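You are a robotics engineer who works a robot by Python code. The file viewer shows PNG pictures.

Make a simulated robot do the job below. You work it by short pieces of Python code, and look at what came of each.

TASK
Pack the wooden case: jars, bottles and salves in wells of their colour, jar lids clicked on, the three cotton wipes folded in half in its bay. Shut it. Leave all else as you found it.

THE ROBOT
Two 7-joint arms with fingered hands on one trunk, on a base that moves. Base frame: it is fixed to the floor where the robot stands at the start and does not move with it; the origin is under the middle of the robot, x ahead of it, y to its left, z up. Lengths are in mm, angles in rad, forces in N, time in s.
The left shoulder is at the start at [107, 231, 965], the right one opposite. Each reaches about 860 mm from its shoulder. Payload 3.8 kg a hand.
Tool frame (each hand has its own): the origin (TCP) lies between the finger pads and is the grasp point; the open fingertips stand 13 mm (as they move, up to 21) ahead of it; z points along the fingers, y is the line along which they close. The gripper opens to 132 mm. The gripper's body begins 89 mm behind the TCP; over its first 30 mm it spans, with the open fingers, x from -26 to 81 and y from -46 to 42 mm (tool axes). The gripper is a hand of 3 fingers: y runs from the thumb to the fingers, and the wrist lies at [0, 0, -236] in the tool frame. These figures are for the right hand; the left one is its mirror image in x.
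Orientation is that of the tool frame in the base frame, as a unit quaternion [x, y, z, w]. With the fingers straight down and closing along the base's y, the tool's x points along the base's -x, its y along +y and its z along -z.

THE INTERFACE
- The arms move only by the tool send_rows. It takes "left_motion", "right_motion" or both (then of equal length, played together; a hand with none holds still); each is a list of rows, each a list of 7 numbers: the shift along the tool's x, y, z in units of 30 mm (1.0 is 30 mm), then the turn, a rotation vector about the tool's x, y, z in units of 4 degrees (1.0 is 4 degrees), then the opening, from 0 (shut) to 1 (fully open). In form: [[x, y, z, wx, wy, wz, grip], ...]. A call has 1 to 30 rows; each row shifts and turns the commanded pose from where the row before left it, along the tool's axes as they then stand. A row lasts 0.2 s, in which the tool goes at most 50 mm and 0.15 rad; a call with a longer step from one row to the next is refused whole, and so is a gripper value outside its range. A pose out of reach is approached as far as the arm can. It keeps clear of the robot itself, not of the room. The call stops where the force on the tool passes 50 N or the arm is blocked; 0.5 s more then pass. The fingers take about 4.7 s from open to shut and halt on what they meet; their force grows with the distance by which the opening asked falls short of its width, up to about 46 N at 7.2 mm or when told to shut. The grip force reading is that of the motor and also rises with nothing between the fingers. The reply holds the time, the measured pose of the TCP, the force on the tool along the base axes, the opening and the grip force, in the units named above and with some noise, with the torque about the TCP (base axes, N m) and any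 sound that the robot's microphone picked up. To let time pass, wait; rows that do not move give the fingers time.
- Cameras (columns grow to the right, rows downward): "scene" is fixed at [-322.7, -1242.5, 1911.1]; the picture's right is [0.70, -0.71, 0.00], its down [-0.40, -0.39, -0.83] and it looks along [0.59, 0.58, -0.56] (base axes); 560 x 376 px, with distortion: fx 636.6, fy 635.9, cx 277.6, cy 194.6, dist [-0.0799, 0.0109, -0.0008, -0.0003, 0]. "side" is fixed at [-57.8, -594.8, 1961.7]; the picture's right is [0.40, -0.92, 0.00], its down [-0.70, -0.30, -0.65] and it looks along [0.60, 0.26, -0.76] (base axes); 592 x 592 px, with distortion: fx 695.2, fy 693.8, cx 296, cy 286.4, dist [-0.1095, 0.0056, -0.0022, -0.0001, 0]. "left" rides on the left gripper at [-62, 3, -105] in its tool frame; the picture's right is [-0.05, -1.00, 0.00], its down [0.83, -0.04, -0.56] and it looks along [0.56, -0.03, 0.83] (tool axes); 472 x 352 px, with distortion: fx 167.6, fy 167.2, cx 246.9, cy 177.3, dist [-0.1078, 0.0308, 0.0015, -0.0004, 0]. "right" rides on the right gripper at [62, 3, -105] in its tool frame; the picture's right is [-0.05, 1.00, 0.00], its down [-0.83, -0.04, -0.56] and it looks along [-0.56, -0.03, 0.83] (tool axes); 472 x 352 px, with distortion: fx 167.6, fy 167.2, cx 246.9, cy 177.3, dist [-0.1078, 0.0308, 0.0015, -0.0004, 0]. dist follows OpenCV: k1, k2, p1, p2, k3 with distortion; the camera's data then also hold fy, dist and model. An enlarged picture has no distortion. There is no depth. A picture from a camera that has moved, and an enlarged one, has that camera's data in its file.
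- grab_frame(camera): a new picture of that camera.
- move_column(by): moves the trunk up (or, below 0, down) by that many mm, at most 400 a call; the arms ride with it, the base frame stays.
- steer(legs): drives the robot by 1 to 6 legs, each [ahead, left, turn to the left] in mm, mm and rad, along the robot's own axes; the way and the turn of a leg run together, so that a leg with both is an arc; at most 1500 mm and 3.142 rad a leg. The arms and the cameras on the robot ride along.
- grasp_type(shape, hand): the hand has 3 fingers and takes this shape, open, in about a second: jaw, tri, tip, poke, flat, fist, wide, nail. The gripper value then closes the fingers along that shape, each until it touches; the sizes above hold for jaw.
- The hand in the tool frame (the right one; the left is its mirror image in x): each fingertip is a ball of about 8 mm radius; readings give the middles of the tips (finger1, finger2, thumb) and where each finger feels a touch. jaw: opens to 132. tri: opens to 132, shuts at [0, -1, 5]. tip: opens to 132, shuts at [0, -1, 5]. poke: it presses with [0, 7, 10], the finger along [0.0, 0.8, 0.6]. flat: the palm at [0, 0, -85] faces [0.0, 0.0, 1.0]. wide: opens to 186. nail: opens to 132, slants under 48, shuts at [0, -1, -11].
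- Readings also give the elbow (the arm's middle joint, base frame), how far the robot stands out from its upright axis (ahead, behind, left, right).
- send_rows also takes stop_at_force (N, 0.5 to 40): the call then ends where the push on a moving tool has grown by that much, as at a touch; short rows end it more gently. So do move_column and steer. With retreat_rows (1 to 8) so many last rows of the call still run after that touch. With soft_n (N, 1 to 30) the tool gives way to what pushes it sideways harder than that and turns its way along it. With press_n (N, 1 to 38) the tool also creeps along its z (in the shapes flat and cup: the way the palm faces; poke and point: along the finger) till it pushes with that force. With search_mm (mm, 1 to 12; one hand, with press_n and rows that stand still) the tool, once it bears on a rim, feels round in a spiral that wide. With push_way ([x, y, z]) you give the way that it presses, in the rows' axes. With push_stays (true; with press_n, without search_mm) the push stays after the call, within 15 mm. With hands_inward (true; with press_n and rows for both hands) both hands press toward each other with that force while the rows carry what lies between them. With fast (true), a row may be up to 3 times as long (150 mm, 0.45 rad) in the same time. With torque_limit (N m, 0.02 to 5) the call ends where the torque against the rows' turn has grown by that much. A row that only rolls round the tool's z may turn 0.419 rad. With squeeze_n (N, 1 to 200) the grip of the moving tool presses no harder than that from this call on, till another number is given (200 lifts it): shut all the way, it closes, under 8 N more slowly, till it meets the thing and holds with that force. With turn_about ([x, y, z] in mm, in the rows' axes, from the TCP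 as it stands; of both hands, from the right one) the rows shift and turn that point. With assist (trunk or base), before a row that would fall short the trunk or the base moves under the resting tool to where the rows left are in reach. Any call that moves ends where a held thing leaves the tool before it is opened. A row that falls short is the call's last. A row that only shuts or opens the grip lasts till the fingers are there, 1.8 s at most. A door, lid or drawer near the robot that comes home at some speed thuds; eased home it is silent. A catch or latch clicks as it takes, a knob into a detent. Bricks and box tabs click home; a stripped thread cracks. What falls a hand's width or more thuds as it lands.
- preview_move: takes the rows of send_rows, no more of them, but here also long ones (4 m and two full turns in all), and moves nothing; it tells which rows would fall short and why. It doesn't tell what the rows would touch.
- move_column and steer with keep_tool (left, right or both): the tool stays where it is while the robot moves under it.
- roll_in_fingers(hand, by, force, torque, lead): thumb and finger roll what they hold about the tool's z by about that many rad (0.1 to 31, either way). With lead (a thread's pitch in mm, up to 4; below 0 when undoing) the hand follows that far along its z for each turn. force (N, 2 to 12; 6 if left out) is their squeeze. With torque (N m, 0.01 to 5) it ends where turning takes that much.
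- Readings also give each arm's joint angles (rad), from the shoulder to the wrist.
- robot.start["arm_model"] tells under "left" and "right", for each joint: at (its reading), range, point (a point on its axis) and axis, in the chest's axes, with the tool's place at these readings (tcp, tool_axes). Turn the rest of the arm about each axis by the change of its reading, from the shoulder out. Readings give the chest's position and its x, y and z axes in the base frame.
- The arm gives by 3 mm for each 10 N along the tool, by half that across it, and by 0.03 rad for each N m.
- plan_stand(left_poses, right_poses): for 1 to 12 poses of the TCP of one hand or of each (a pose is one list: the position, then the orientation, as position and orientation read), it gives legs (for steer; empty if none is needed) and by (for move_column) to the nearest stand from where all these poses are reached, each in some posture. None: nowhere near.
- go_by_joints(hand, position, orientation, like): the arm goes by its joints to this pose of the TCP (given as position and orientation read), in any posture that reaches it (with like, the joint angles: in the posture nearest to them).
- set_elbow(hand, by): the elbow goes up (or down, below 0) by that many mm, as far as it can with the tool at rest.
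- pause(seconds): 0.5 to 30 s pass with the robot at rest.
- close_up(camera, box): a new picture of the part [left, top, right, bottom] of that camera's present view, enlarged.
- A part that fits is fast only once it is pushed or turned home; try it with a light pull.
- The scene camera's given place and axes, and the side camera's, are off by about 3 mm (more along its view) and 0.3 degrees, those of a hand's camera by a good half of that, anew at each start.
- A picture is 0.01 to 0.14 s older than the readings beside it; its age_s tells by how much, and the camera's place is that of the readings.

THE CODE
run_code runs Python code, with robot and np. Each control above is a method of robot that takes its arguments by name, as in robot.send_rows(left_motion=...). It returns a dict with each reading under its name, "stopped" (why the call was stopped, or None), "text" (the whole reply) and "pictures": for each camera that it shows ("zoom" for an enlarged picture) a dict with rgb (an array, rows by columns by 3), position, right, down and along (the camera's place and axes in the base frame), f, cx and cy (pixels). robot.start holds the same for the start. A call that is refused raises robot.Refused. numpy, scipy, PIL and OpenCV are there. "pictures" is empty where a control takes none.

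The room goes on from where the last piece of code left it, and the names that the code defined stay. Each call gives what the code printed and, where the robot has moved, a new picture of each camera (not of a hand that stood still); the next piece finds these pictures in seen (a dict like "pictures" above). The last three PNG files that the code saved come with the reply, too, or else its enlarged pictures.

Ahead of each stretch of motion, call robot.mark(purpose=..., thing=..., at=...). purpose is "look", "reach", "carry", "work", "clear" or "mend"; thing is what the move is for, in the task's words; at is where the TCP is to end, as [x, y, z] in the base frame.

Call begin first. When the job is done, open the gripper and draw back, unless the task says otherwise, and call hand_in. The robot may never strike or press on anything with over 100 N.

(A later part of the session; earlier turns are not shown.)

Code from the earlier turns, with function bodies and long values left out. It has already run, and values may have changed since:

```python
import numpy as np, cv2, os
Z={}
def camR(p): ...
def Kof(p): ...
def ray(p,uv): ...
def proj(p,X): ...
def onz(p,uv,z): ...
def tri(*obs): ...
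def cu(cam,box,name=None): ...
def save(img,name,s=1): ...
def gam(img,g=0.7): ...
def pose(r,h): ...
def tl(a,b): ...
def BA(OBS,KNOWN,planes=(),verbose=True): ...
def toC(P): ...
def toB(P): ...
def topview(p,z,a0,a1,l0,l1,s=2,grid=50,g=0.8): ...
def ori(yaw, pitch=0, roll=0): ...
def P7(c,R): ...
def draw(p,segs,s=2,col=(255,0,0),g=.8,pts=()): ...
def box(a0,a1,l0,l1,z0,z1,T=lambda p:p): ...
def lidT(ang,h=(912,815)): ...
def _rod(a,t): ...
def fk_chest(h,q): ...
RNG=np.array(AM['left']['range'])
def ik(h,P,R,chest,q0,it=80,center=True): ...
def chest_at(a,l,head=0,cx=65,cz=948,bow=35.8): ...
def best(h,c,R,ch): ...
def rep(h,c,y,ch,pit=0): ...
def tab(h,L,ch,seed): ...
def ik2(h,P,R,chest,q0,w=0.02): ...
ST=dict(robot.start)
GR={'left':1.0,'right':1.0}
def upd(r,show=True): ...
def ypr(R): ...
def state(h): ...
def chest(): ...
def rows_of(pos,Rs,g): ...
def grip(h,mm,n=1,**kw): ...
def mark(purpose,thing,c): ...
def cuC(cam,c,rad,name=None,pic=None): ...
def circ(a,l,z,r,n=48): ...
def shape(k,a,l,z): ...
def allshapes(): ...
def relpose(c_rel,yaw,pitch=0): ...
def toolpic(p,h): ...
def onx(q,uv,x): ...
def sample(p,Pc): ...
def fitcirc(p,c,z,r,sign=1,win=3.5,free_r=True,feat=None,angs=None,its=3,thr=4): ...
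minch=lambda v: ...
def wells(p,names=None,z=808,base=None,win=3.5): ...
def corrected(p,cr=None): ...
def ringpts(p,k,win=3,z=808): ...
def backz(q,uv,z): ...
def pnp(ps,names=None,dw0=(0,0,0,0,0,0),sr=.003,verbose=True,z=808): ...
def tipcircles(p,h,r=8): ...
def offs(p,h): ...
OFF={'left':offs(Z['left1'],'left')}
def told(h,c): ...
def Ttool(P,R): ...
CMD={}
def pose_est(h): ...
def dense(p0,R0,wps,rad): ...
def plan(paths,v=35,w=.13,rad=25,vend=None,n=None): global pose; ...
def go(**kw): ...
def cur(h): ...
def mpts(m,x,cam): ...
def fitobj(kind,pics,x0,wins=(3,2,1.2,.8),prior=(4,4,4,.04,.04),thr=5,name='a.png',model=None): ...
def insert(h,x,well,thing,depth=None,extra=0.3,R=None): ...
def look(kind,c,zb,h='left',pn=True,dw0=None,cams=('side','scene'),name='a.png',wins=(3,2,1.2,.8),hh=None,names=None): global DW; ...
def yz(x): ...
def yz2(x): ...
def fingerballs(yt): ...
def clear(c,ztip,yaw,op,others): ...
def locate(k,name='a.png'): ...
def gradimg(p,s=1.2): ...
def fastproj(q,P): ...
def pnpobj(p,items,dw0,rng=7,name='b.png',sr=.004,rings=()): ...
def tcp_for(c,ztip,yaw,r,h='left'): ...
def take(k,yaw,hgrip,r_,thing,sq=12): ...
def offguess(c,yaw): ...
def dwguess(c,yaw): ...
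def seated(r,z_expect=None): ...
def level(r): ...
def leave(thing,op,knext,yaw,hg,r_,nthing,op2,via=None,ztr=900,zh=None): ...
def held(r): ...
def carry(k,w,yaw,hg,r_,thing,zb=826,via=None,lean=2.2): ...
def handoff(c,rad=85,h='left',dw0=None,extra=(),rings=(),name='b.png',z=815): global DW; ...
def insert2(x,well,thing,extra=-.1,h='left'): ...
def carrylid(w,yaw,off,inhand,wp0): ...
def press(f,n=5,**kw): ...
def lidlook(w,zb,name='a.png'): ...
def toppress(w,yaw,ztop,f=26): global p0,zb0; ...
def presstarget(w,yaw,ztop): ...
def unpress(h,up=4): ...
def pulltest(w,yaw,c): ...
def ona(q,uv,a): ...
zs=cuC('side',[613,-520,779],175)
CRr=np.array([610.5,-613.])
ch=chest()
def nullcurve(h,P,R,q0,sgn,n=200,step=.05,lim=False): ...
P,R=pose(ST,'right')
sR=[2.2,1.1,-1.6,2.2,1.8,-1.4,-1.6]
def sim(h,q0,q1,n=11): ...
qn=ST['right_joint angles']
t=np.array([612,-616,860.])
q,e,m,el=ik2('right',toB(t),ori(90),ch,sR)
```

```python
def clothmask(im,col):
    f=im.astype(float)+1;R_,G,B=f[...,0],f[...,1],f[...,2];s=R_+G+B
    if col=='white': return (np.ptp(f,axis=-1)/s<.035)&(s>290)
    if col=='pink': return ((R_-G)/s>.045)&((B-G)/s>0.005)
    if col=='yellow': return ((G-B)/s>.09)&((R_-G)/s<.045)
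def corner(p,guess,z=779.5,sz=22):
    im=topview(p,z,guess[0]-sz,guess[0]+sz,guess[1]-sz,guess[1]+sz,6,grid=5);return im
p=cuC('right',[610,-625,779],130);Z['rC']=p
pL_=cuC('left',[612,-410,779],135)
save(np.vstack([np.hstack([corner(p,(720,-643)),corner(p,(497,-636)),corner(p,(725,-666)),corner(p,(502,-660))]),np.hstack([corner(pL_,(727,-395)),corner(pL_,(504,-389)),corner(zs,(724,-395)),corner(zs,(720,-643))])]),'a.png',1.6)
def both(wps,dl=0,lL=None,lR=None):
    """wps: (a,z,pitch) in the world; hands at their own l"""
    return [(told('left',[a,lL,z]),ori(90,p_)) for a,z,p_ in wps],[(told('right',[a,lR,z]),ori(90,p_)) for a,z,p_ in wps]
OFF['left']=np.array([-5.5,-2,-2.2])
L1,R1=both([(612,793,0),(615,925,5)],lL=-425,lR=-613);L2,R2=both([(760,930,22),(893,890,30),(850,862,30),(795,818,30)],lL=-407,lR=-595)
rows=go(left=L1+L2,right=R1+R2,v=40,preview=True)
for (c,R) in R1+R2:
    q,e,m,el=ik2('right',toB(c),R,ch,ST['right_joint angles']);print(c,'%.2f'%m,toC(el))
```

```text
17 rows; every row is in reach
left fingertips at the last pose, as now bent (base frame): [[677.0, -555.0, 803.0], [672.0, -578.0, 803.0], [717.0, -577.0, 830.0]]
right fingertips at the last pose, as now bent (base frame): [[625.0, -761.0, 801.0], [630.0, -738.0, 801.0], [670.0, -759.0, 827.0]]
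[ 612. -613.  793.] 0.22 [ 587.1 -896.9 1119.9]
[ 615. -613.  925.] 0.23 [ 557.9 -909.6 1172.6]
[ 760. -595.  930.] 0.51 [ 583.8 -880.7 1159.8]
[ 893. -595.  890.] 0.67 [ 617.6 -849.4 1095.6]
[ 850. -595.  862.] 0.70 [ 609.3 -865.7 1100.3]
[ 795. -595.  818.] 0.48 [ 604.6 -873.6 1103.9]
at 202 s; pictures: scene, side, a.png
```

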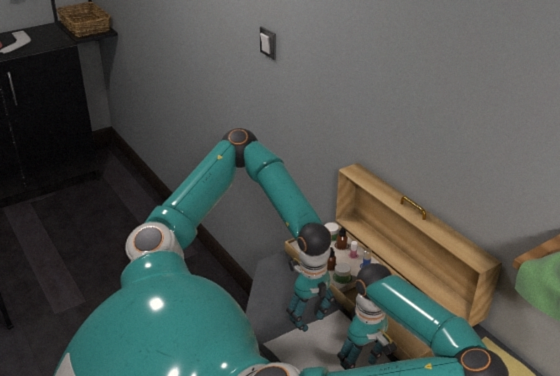

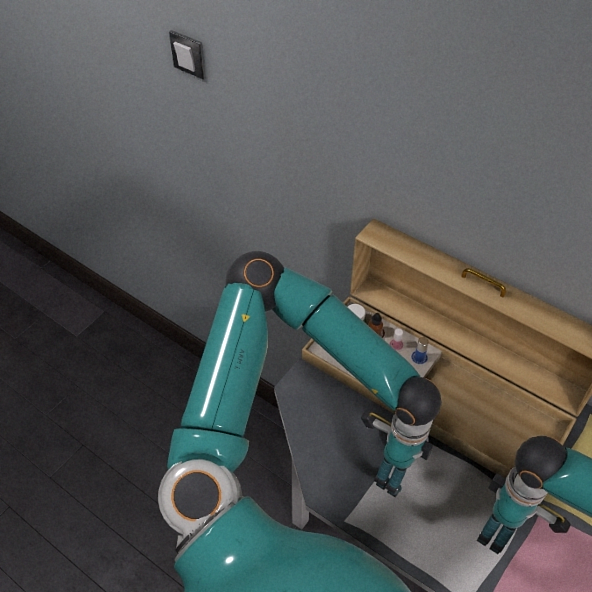

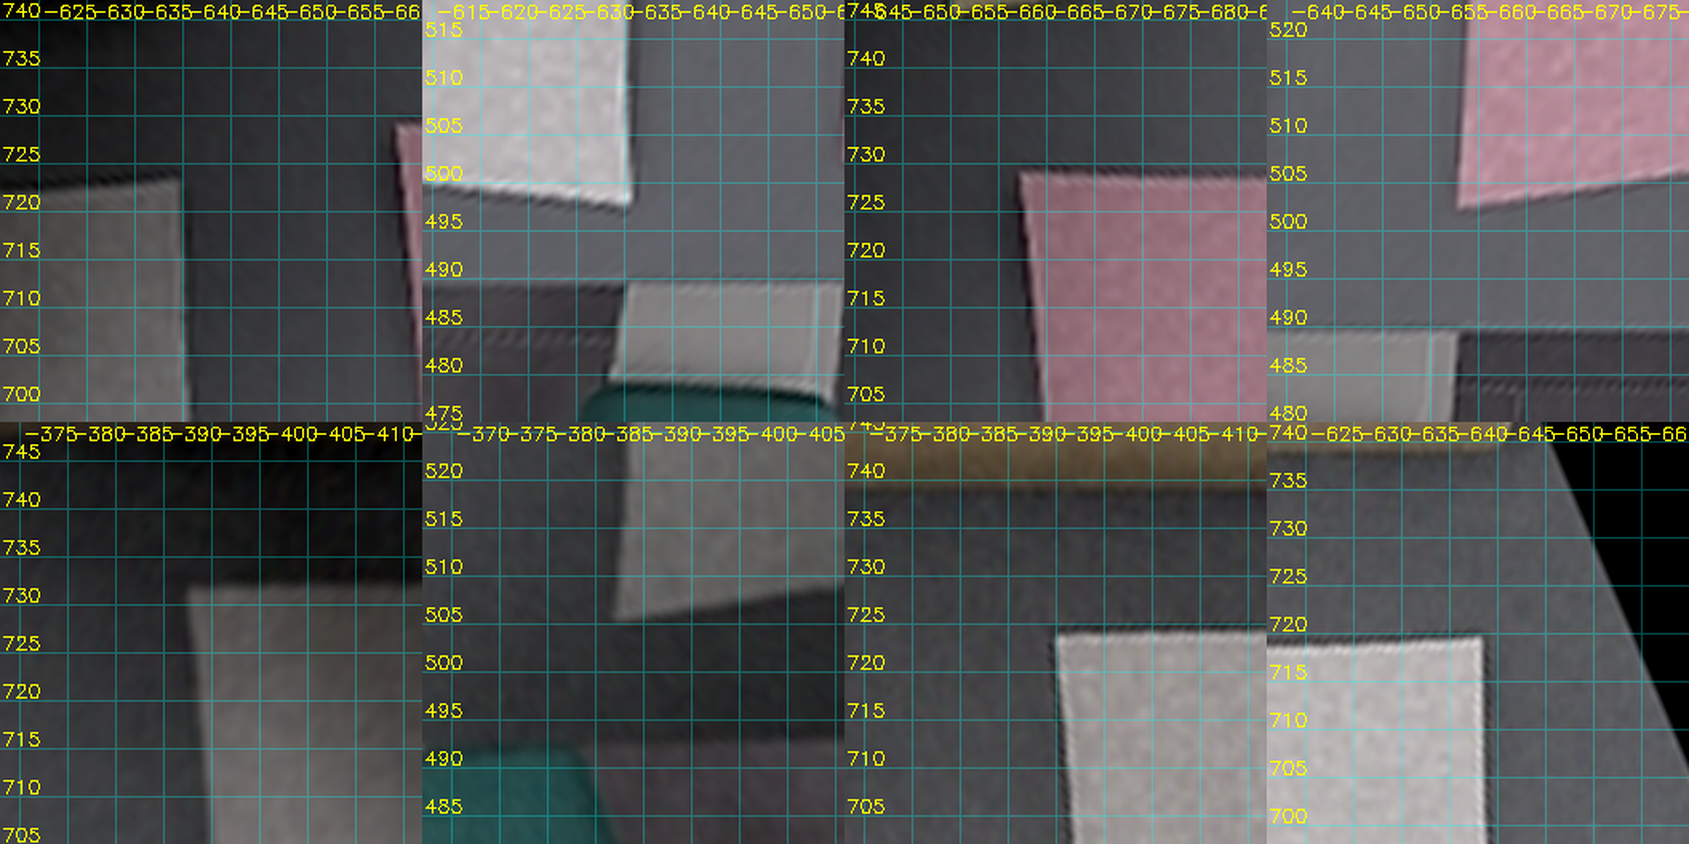

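```python
OFF['right']=np.array([-3.3,-2,-2.])
tl_=np.array([620,-424,799.5]);tr_=np.array([612.5,-610,799.5]);mark('reach','white wipe',tl_-[0,0,3])
r=go(left=[(tl_+[0,0,10],ori(90)),(tl_,None)],right=[(tr_+[0,0,10],ori(90)),(tr_,None)],v=[16,6],rad=3,show=False)
def rows2(g,n,**kw):
    r=robot.send_rows(left_motion=[[0,0,0,0,0,0,g/132]]*n,right_motion=[[0,0,0,0,0,0,g/132]]*n,**kw);GR['left']=GR['right']=g/132;CMD.clear();upd(r);print(ST['left_fingertips'],ST['right_fingertips']);return r
r=rows2(34,5,press_n=5)
```

```text
t 205.3 stopped: None
   | left joints allow a turn about the tool's z of: [4.538, -1.396]
   | right joints allow a turn about the tool's z of: [4.538, -1.396]
  left [ 620.  -424.4  795.8] ypr [89.7  0.2  0.1] F [0.2 0.3 4.3] w 34.9 gf 0.0 marg 0.36 q [2.32, 0.93, -1.77, 2.15, -1.45, 1.16, 1.62] el [ 605.2 -149.6 1147. ]
  right [ 613.  -609.7  796.6] ypr [90. -0. -0.] F [-0.1 -0.8  5. ] w 34.5 gf 0.0 marg 0.23 q [2.08, 1.16, -1.54, 2.28, 1.6, -1.34, -1.55] el [ 589.5 -900.2 1101. ]
     right_touch [None, None, [4.1, -28.7, 15.0]]
[[-12.1, 25.5, 4.7], [11.9, 25.6, 4.9], [0.2, -25.6, 4.5]] [[12.6, 23.9, 5.3], [-10.9, 25.2, 4.7], [-0.1, -25.7, 3.9]]
at 205 s; pictures: scene, right, left, side
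```

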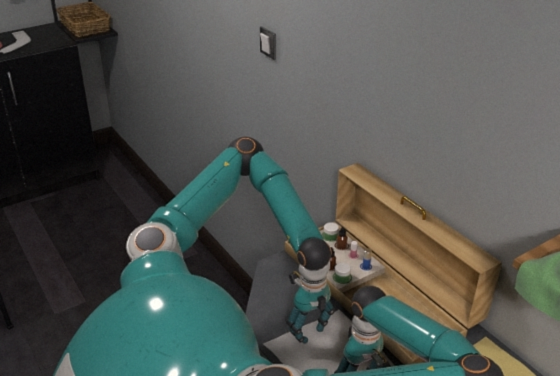

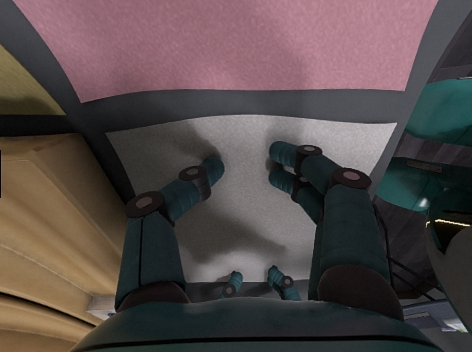

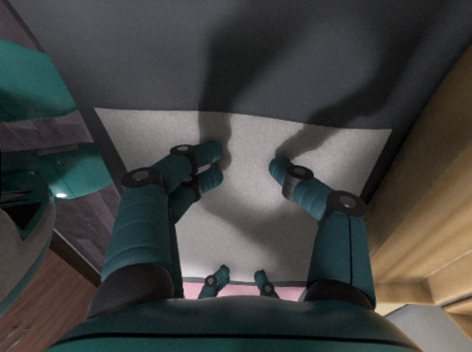

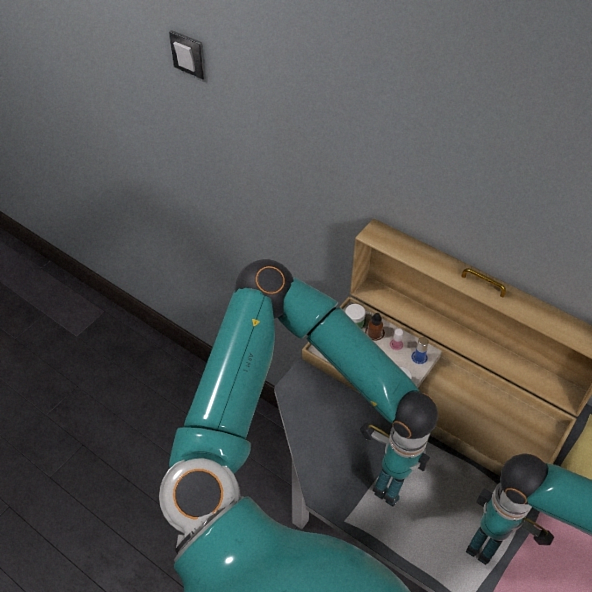

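```python
mark('work','white wipe',cur('left'))
r=rows2(0,3,press_n=5,squeeze_n=30)
def handviews(name='a.png',box=(150,90,350,240)):
    ims=[gam(cu(h,box)['rgb'],.7) for h in('left','right')];save(np.hstack(ims),name,1.8)
handviews()
zs=cuC('side',[613,-520,790],175);save(gam(zs['rgb']),'b.png',1.8)
```

```text
t 208.3 stopped: stopped in row 3 (left hand): the held thing left the tool; the commanded pose is now the measured one
   | left joints allow a turn about the tool's z of: [4.538, -1.396]
   | right joints allow a turn about the tool's z of: [4.538, -1.396]
   | stopped in row 3 (left hand): the held thing left the tool; the commanded pose is now the measured one
  left [ 619.9 -424.3  794.6] ypr [89.6  0.2  0.1] F [ 0.3 -0.4  4.5] w 0.0 gf 0.0 marg 0.36 q [2.32, 0.93, -1.77, 2.15, -1.45, 1.16, 1.62] el [ 605.  -148.8 1146. ]
  right [ 612.8 -609.7  796.6] ypr [90.  -0.   0.2] F [ 0.2 -0.6  1.2] w 0.0 gf 29.5 marg 0.23 q [2.08, 1.16, -1.54, 2.28, 1.61, -1.34, -1.55] el [ 588.5 -900.1 1100.8]
[[-12.4, 5.3, 4.0], [12.2, -0.7, 3.8], [0.0, -8.8, 3.2]] [[11.8, 7.9, 1.3], [-12.4, -6.6, 2.2], [0.2, 9.7, -2.6]]
at 209 s; pictures: scene, right, left, side, a.png, b.png
```

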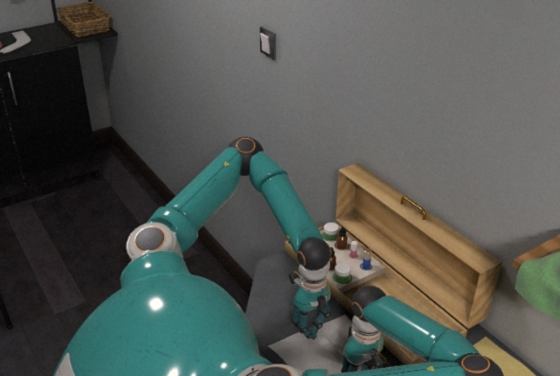

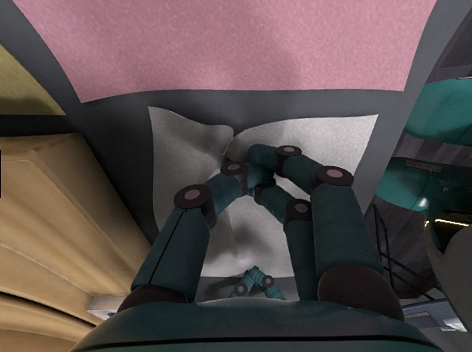

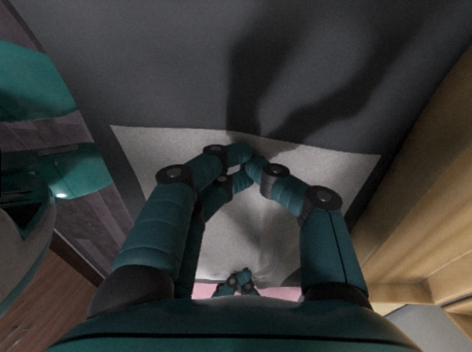

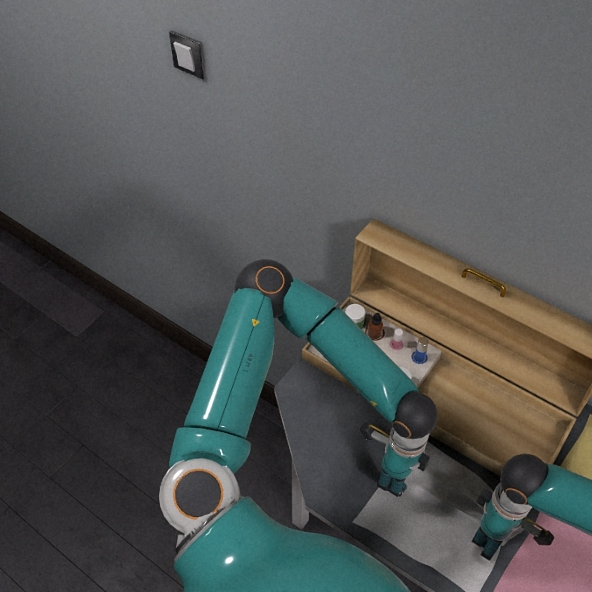

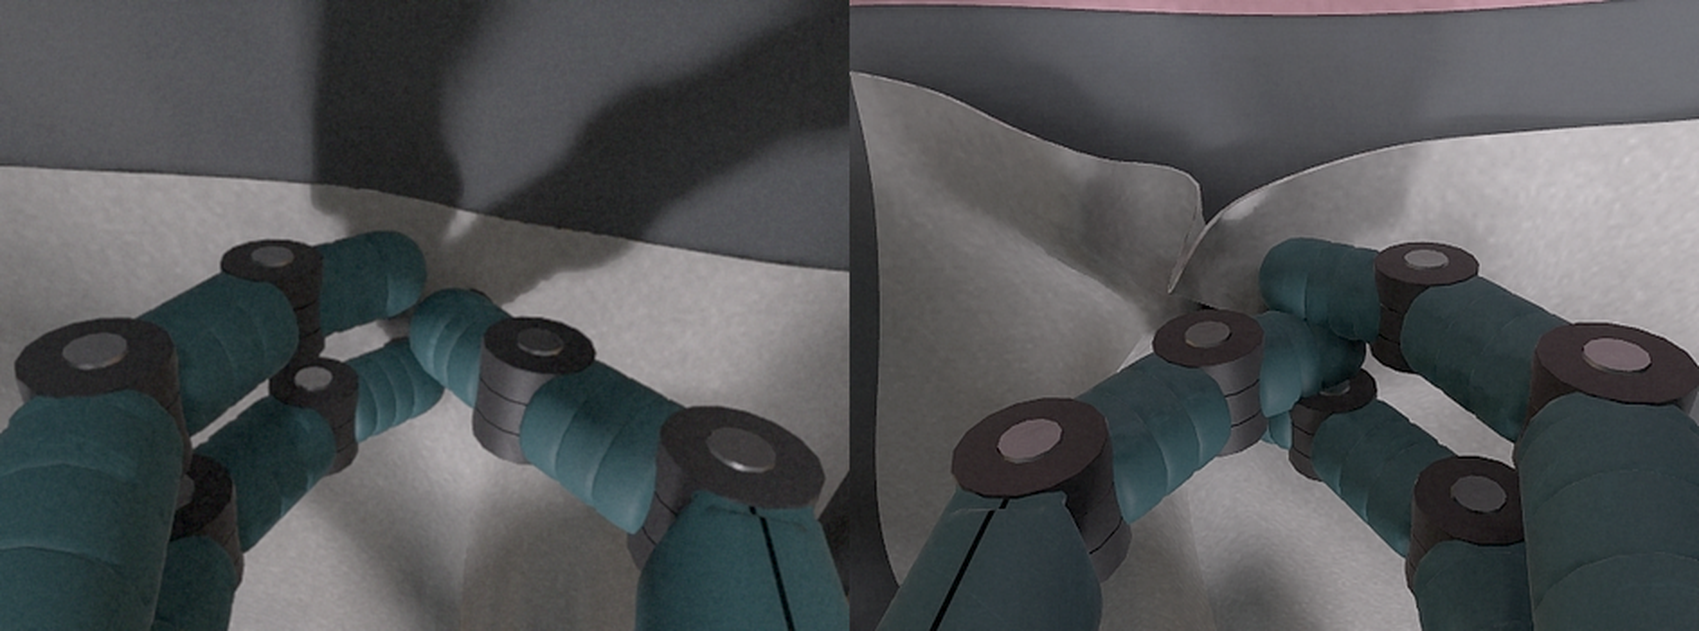

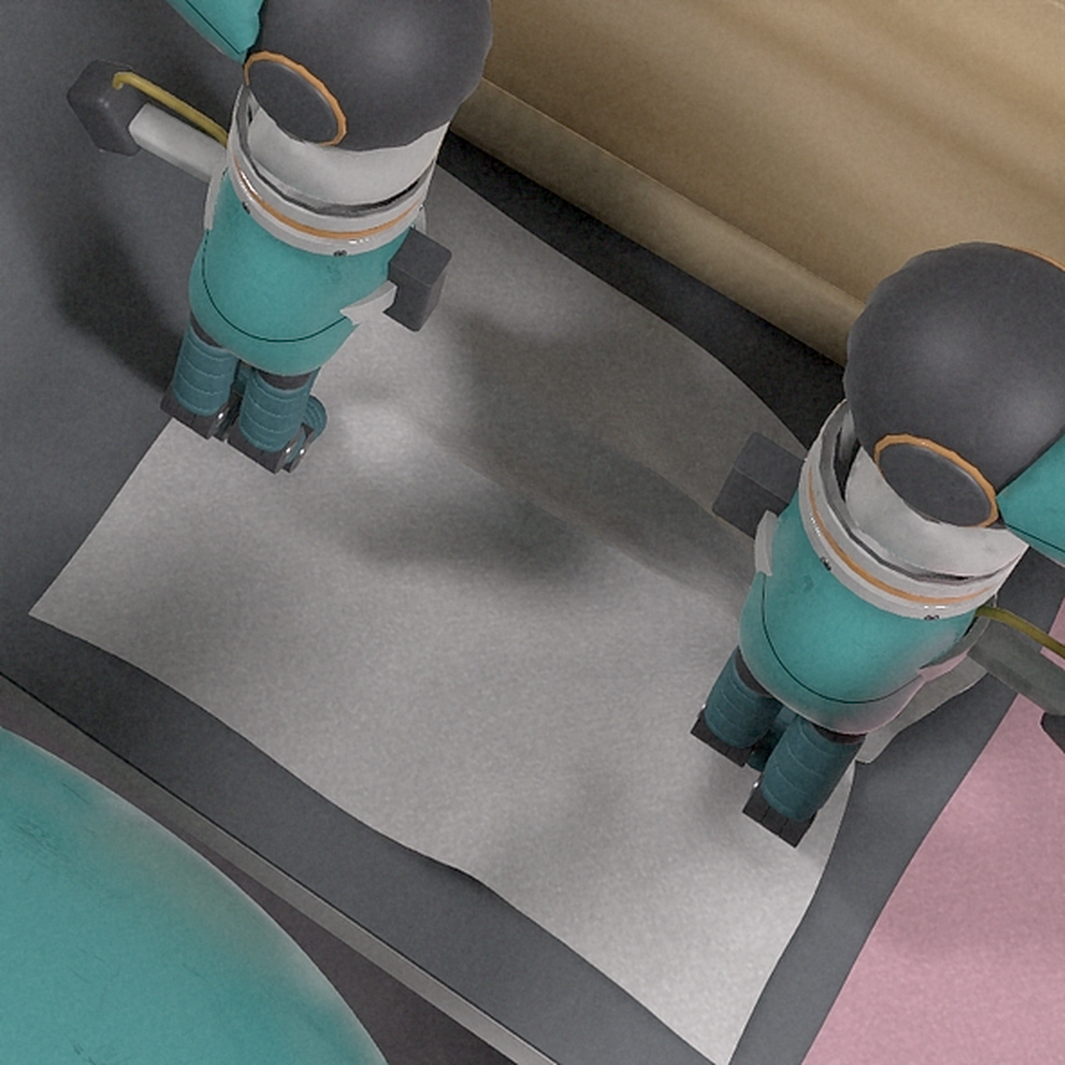

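```python
print([l for l in r['text'].split('\n') if 'touch' in l or 'grip' in l or 'mean' in l])
def wv(h):
    p=robot.grab_frame(camera=h)['pictures'][h];p['cam']=h;p['dw']=np.r_[OFF[h],0,0,0];return p
zs=cuC('side',[613,-520,790],175)
save(np.hstack([topview(wv('left'),779.5,480,750,-680,-360,2.4,grid=25),topview(wv('right'),779.5,480,750,-680,-360,2.4,grid=25)]),'a.png')
zc=cuC('scene',[613,-440,790],75);save(gam(zc['rgb']),'b.png',2.4)
save(np.hstack([gam(cu('left',[200,120,300,200])['rgb'],.55),gam(cu('right',[195,245,295,320])['rgb'],.55)[:351]]),'c.png',1.8)
```

```text
['left_mean force: [-0.18, -0.54, 0.96]', 'left_grip_force: 0.0', 'right_mean force: [-0.58, 0.66, 2.19]', 'right_grip_force: 29.5']
at 209 s; pictures: a.png, b.png, c.png
```

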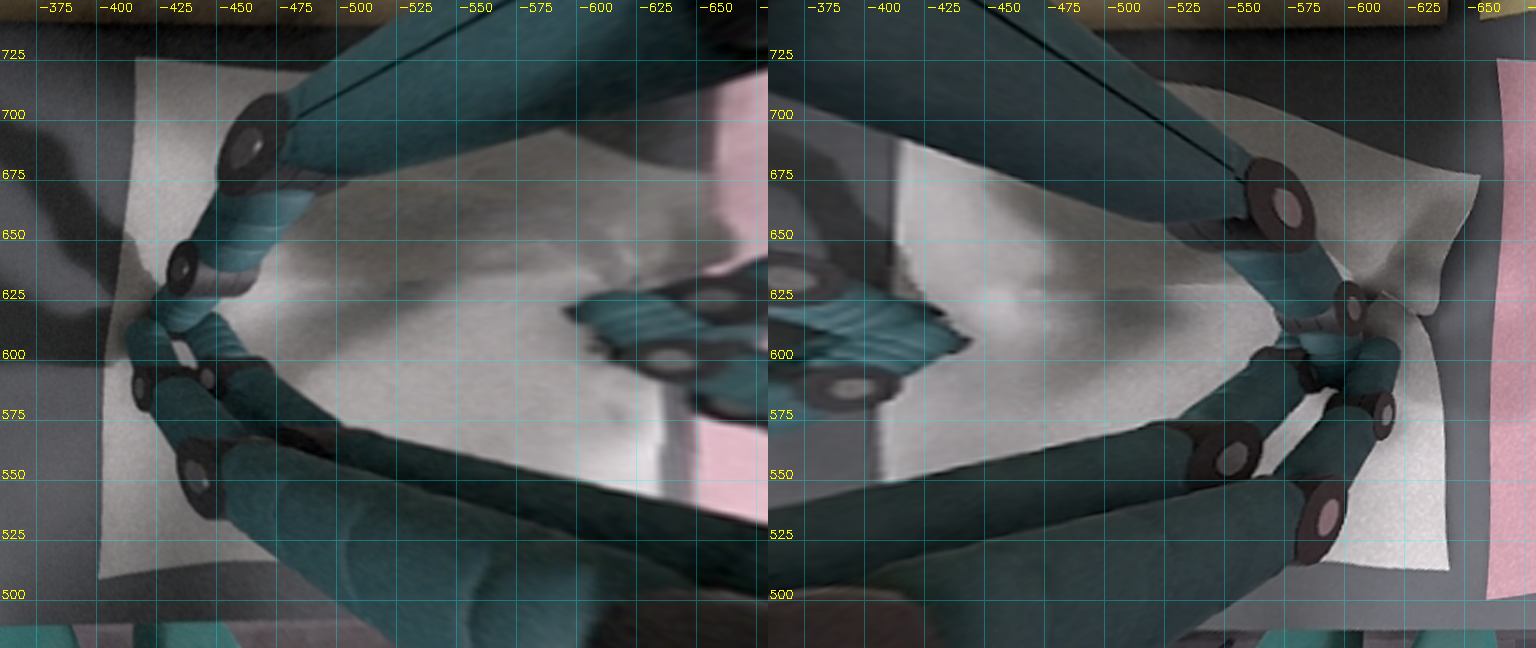

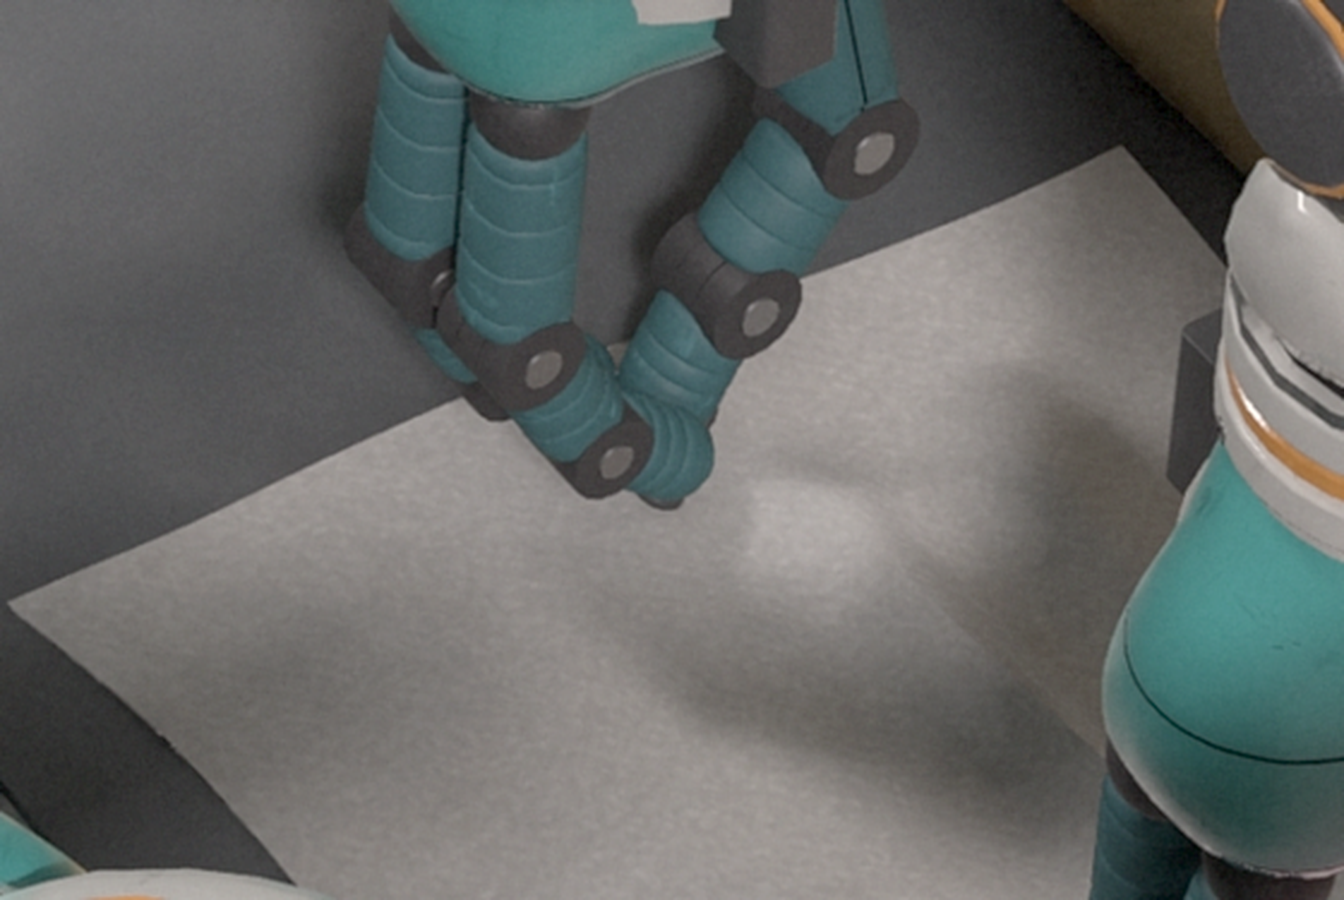

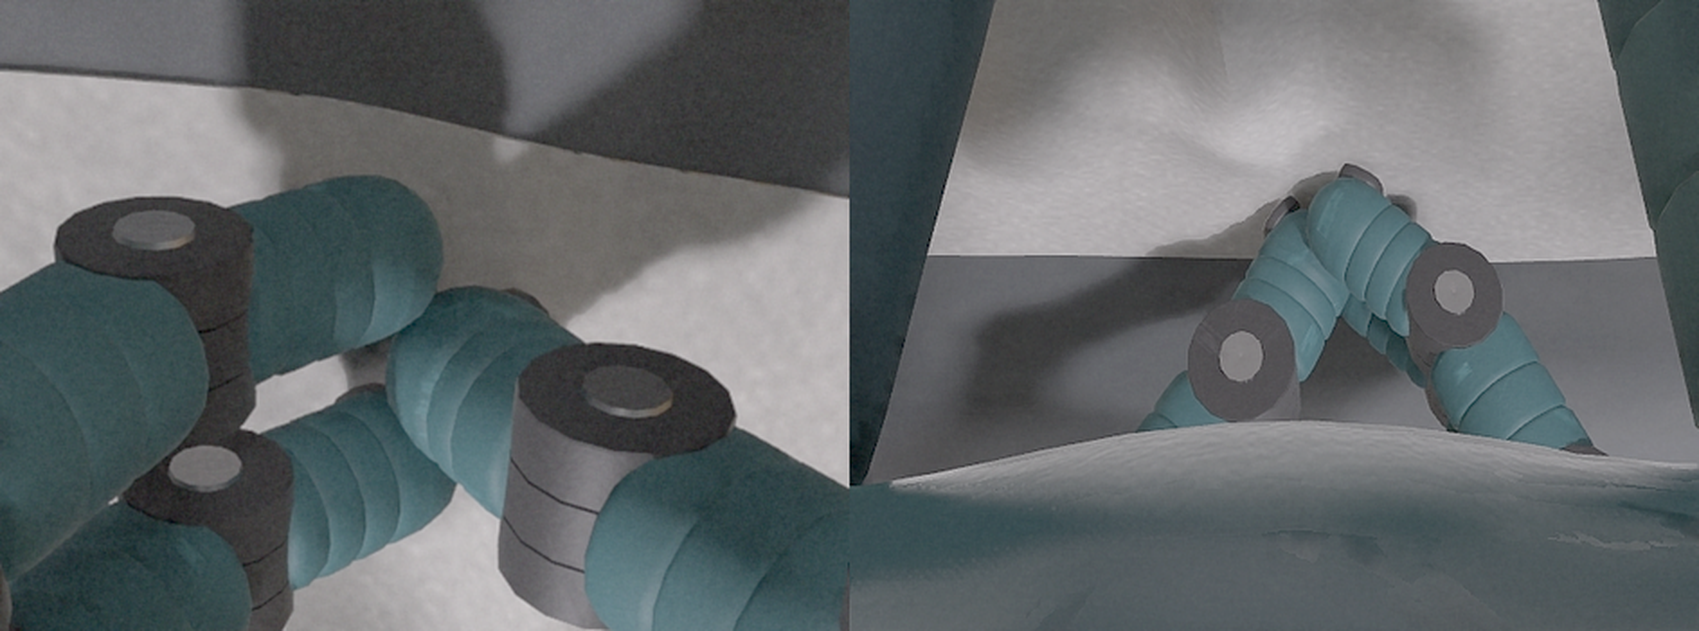

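```python
mark('mend','white wipe',cur('right'))
r=robot.send_rows(right_motion=[[0,0,0,0,0,0,44/132]]*2,press_n=5,squeeze_n=12);GR['right']=44/132;CMD.clear();upd(r);print(ST['left_fingertips'],ST['right_fingertips'])
def tops(name='a.png',a0=480,a1=750,l0=-680,l1=-360,z=779.5,s=2.4):
    save(np.hstack([topview(wv('left'),z,a0,a1,l0,l1,s,grid=25),topview(wv('right'),z,a0,a1,l0,l1,s,grid=25)]),name)
tops()
zs=cuC('side',[613,-520,790],175);save(gam(zs['rgb']),'b.png',1.8)
```

```text
t 210.6 stopped: None
   | right joints allow a turn about the tool's z of: [4.538, -1.396]
  left [ 619.8 -424.   793.2] ypr [89.7  0.2  0.1] F [-1.  -0.3  1.2] w 0.0 gf 30.3 marg 0.36 q [2.32, 0.93, -1.77, 2.15, -1.45, 1.16, 1.62] el [ 606.3 -149.5 1144.9]
  right [ 612.9 -609.7  796.3] ypr [90.   0.1  0.1] F [ 0.8 -0.3  1.7] w 40.1 gf 0.1 marg 0.23 q [2.08, 1.16, -1.54, 2.29, 1.6, -1.34, -1.55] el [ 588.5 -900.1 1100.8]
[[-12.0, -3.2, 3.7], [11.7, -5.0, 3.5], [0.3, 0.3, 1.3]] [[12.2, 19.1, 3.2], [-11.6, 16.4, 4.2], [0.3, -33.6, 3.1]]
at 211 s; pictures: scene, right, side, a.png, b.png
```

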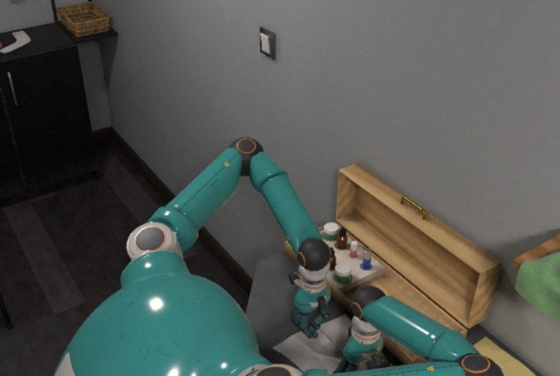

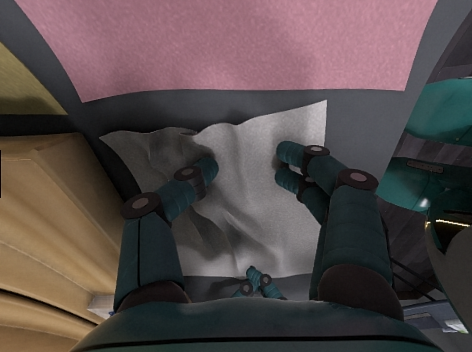

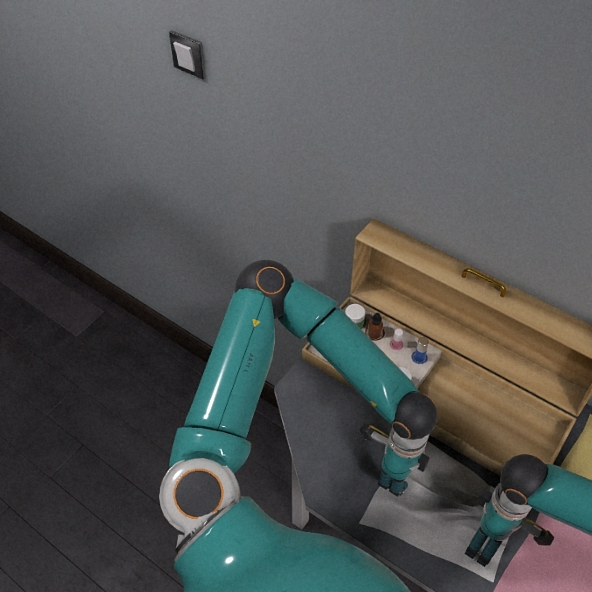

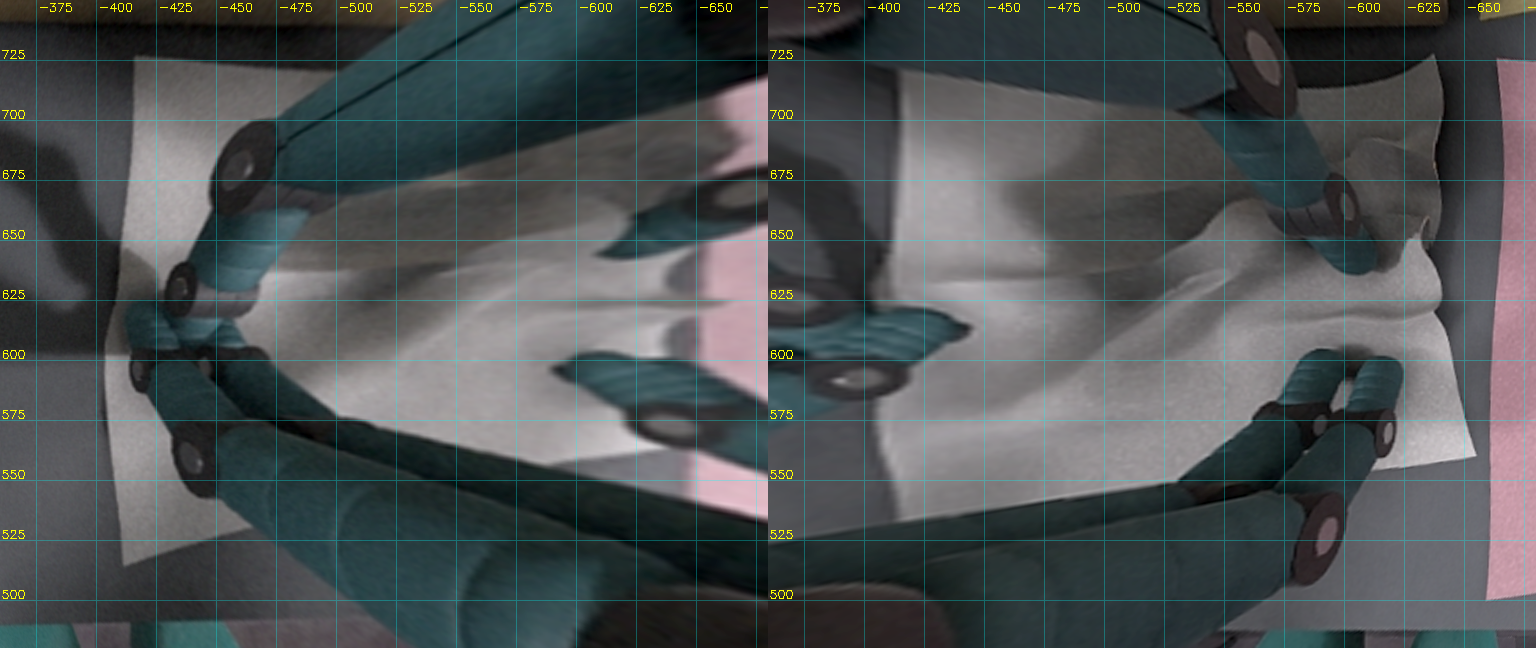

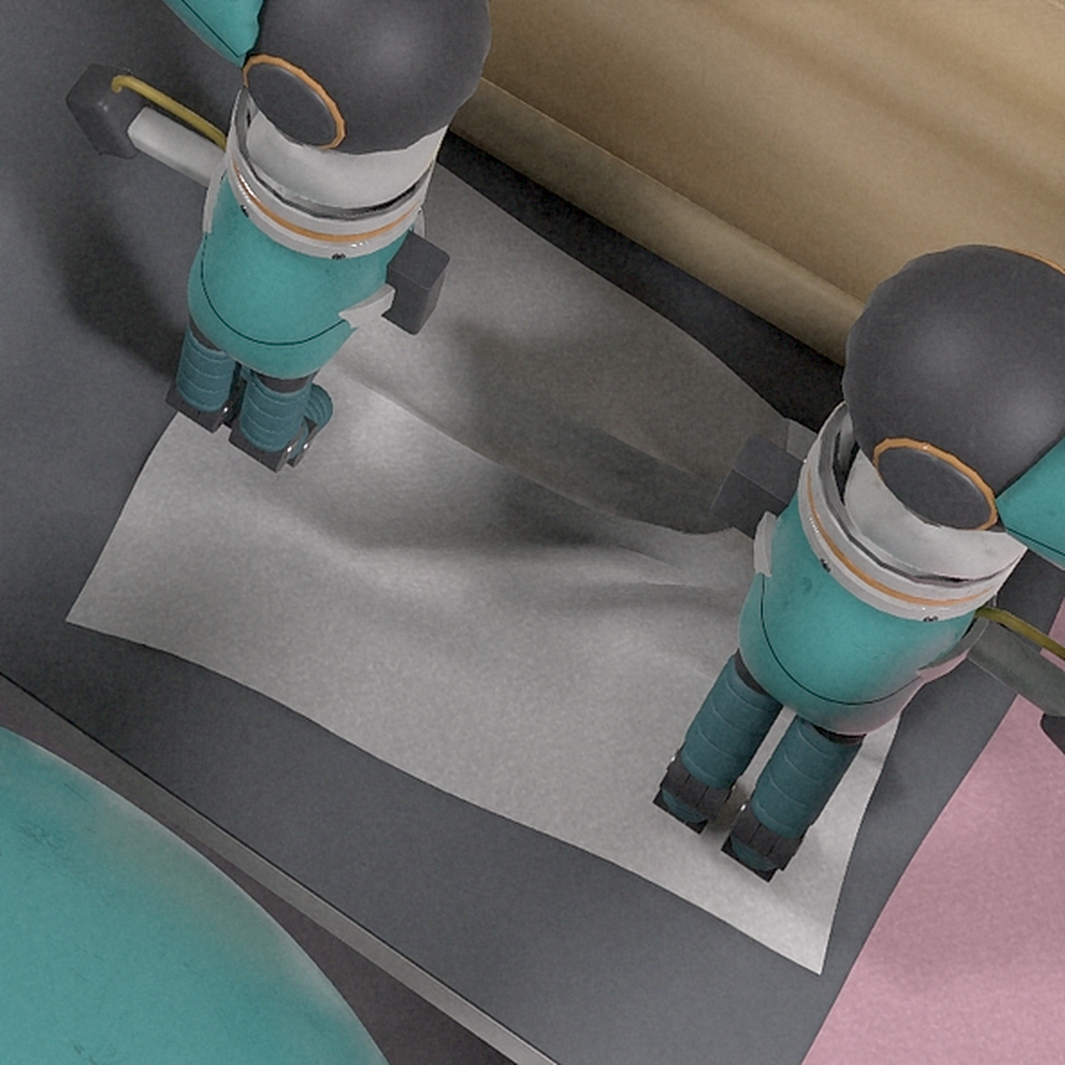

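```python
pl=cur('left');pr_=cur('right');mark('mend','white wipe',pl+[0,0,45])
r=go(left=[(pl+[0,0,8],ori(90)),(pl+[-15,0,48],None)],right=[(pr_+[0,0,8],ori(90)),(pr_+[-15,0,46],None)],v=[5,10],rad=3,gl=34,gfrom=1,tail=2,squeeze_n=12)
print(ST['left_fingertips'],ST['right_fingertips'])
tops()
zs=cuC('side',[613,-520,790],175);save(gam(zs['rgb']),'b.png',1.8)
```

```text
t 213.4 stopped: None
   | left joints allow a turn about the tool's z of: [4.538, -1.396]
   | right joints allow a turn about the tool's z of: [4.538, -1.396]
  left [ 605.  -424.2  840.9] ypr [89.7  0.1 -0.1] F [-0.1 -0.7 -0.3] w 35.5 gf 0.1 marg 0.31 q [2.4, 0.98, -1.7, 2.2, -1.34, 1.23, 1.63] el [ 592.8 -140.2 1169.9]
  right [ 597.5 -609.9  841.6] ypr [89.9 -0.   0.2] F [-0.2 -0.2  0. ] w 43.2 gf 0.1 marg 0.18 q [2.16, 1.2, -1.46, 2.34, 1.73, -1.4, -1.53] el [ 580.3 -905.1 1123.9]
[[-11.9, 25.0, 5.1], [11.7, 25.0, 5.0], [0.1, -26.8, 3.4]] [[11.7, 29.7, 5.2], [-12.3, 29.9, 5.1], [0.4, -31.1, 5.5]]
at 213 s; pictures: scene, right, left, side, a.png, b.png
```

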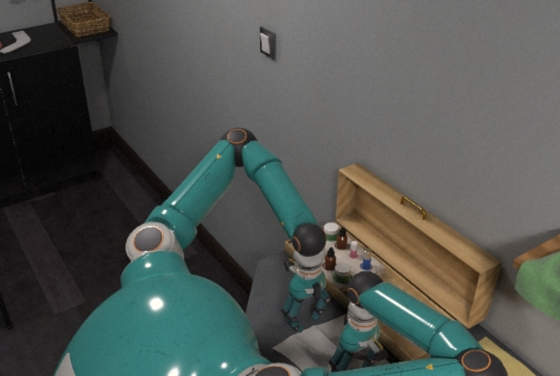

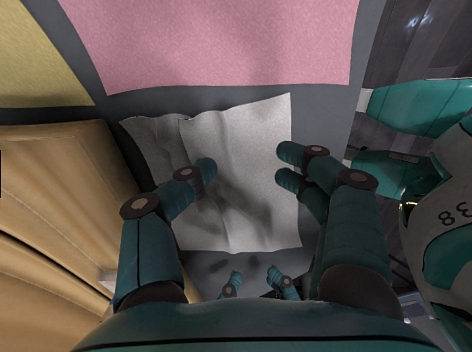

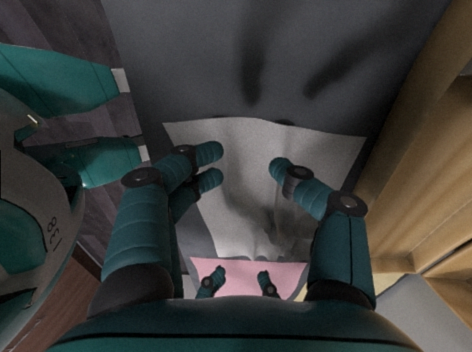

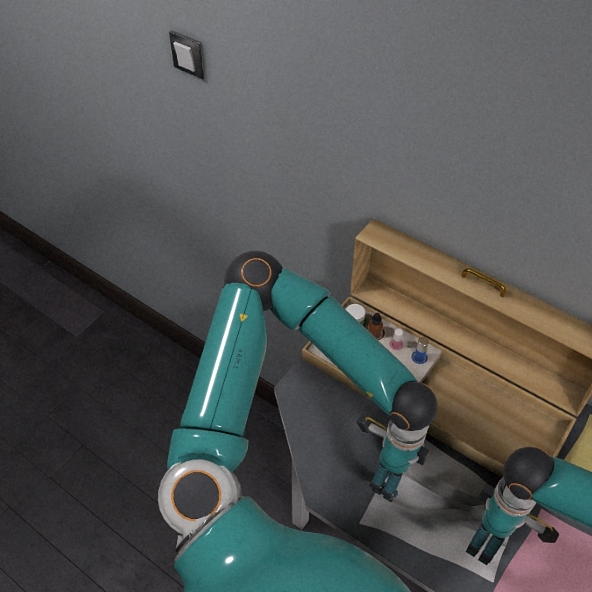

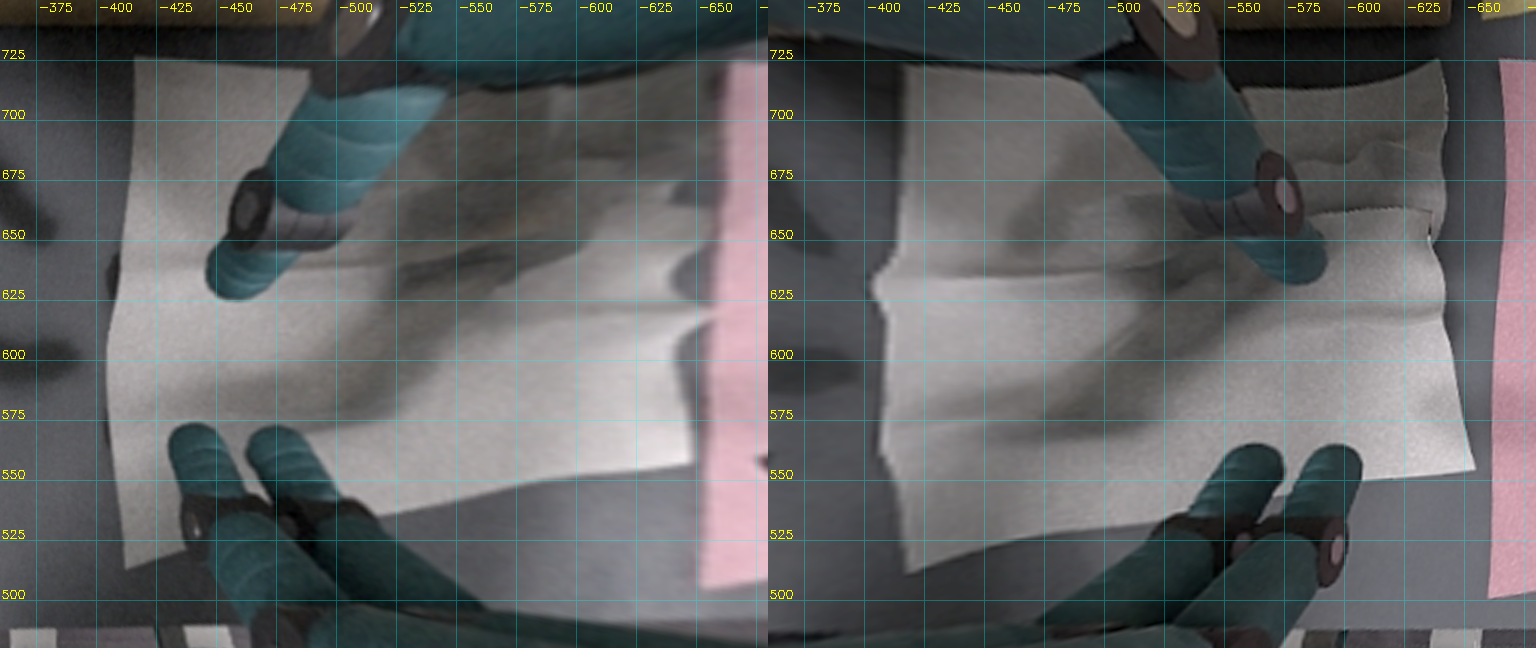

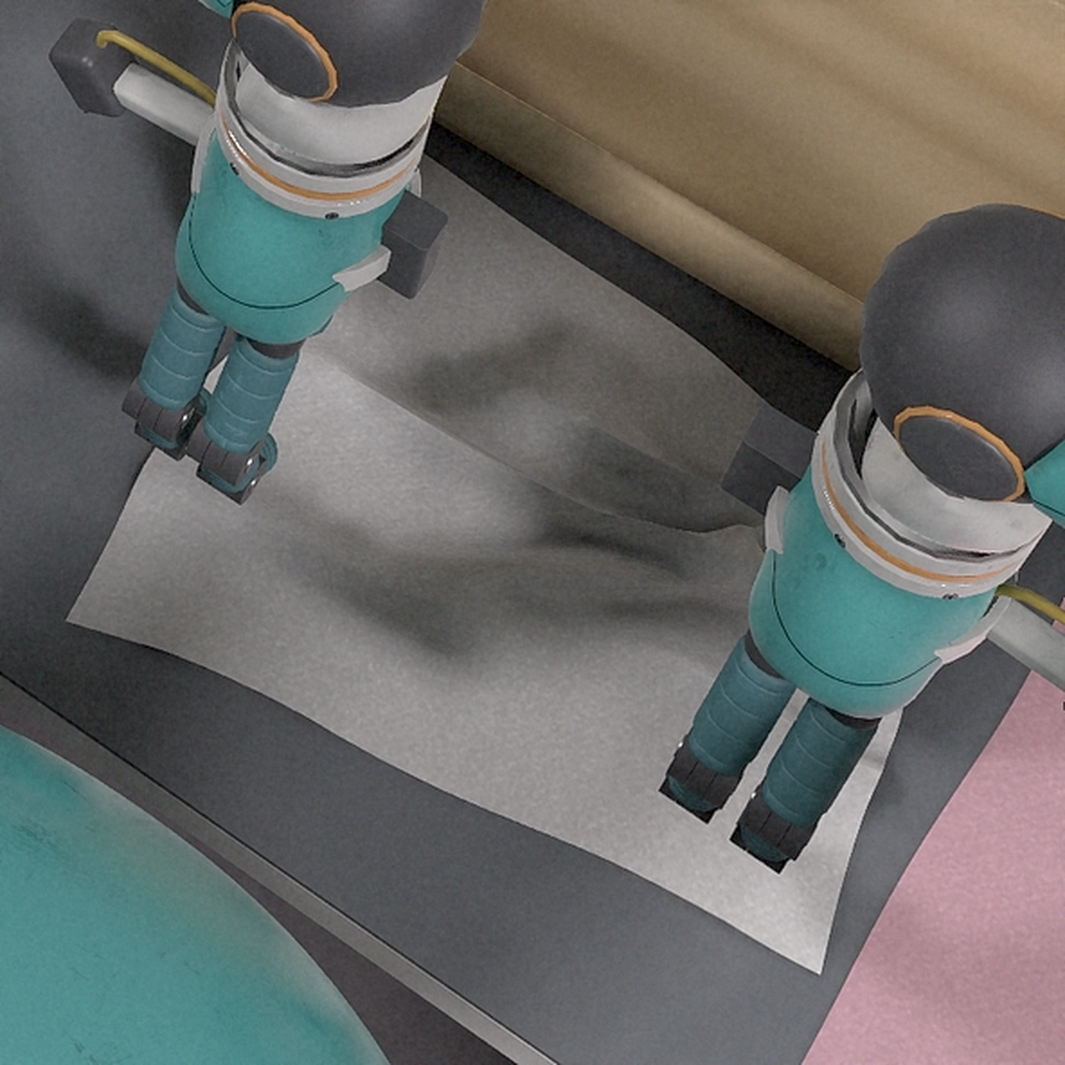

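```python
t=told('right',[577,-622,797.5]);mark('mend','white wipe',t+[-56,10,-3])
r=go(right=[(t+[0,0,12],ori(90)),(t,None)],v=[9,5],rad=4,gr=14,tail=1,show=False)
r=robot.send_rows(right_motion=[[0,0,0,0,0,0,GR['right']]]*3,press_n=3);CMD.clear();upd(r,'right');print(ST['right_fingertips'])
p=cur('right')
r=go(right=[(p+[-56,10,0],None)],v=7,press_n=3);print(ST['right_fingertips'])
tops()
zs=cuC('side',[613,-520,790],175);save(gam(zs['rgb']),'b.png',1.8)
```

```text
t 216.2 stopped: None
   | right joints allow a turn about the tool's z of: [4.363, -1.396]
  right [ 580.4 -619.8  796.7] ypr [89.9  0.1  0.1] F [ 0.2 -0.9  2.7] w 13.9 gf 0.1 marg 0.10 q [2.09, 1.2, -1.54, 2.41, 1.59, -1.33, -1.46] el [ 580.7 -910.9 1103. ]
[[12.2, 15.6, 5.8], [-12.1, 15.6, 5.0], [0.0, -15.8, 4.1]]
t 218.1 stopped: None
   | right hand out of reach, approached as far as the arm can: row 7 (row 7: joint 4 at its end (1 is at the shoulder); short by 6.0 mm and 0.0 rad)
   | right joints allow a turn about the tool's z of: [4.189, -1.571]
  right [ 545.4 -613.6  796.2] ypr [89.9  0.  -0.2] F [ 0.4 -0.9  2.3] w 13.8 gf 0.0 marg 0.00 q [2.09, 1.16, -1.53, 2.51, 1.57, -1.34, -1.32] el [ 588.5 -900.2 1102.1]
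[[12.2, 15.6, 5.8], [-12.5, 14.9, 4.6], [-0.4, -14.9, 3.7]]
at 218 s; pictures: scene, right, side, a.png, b.png
```

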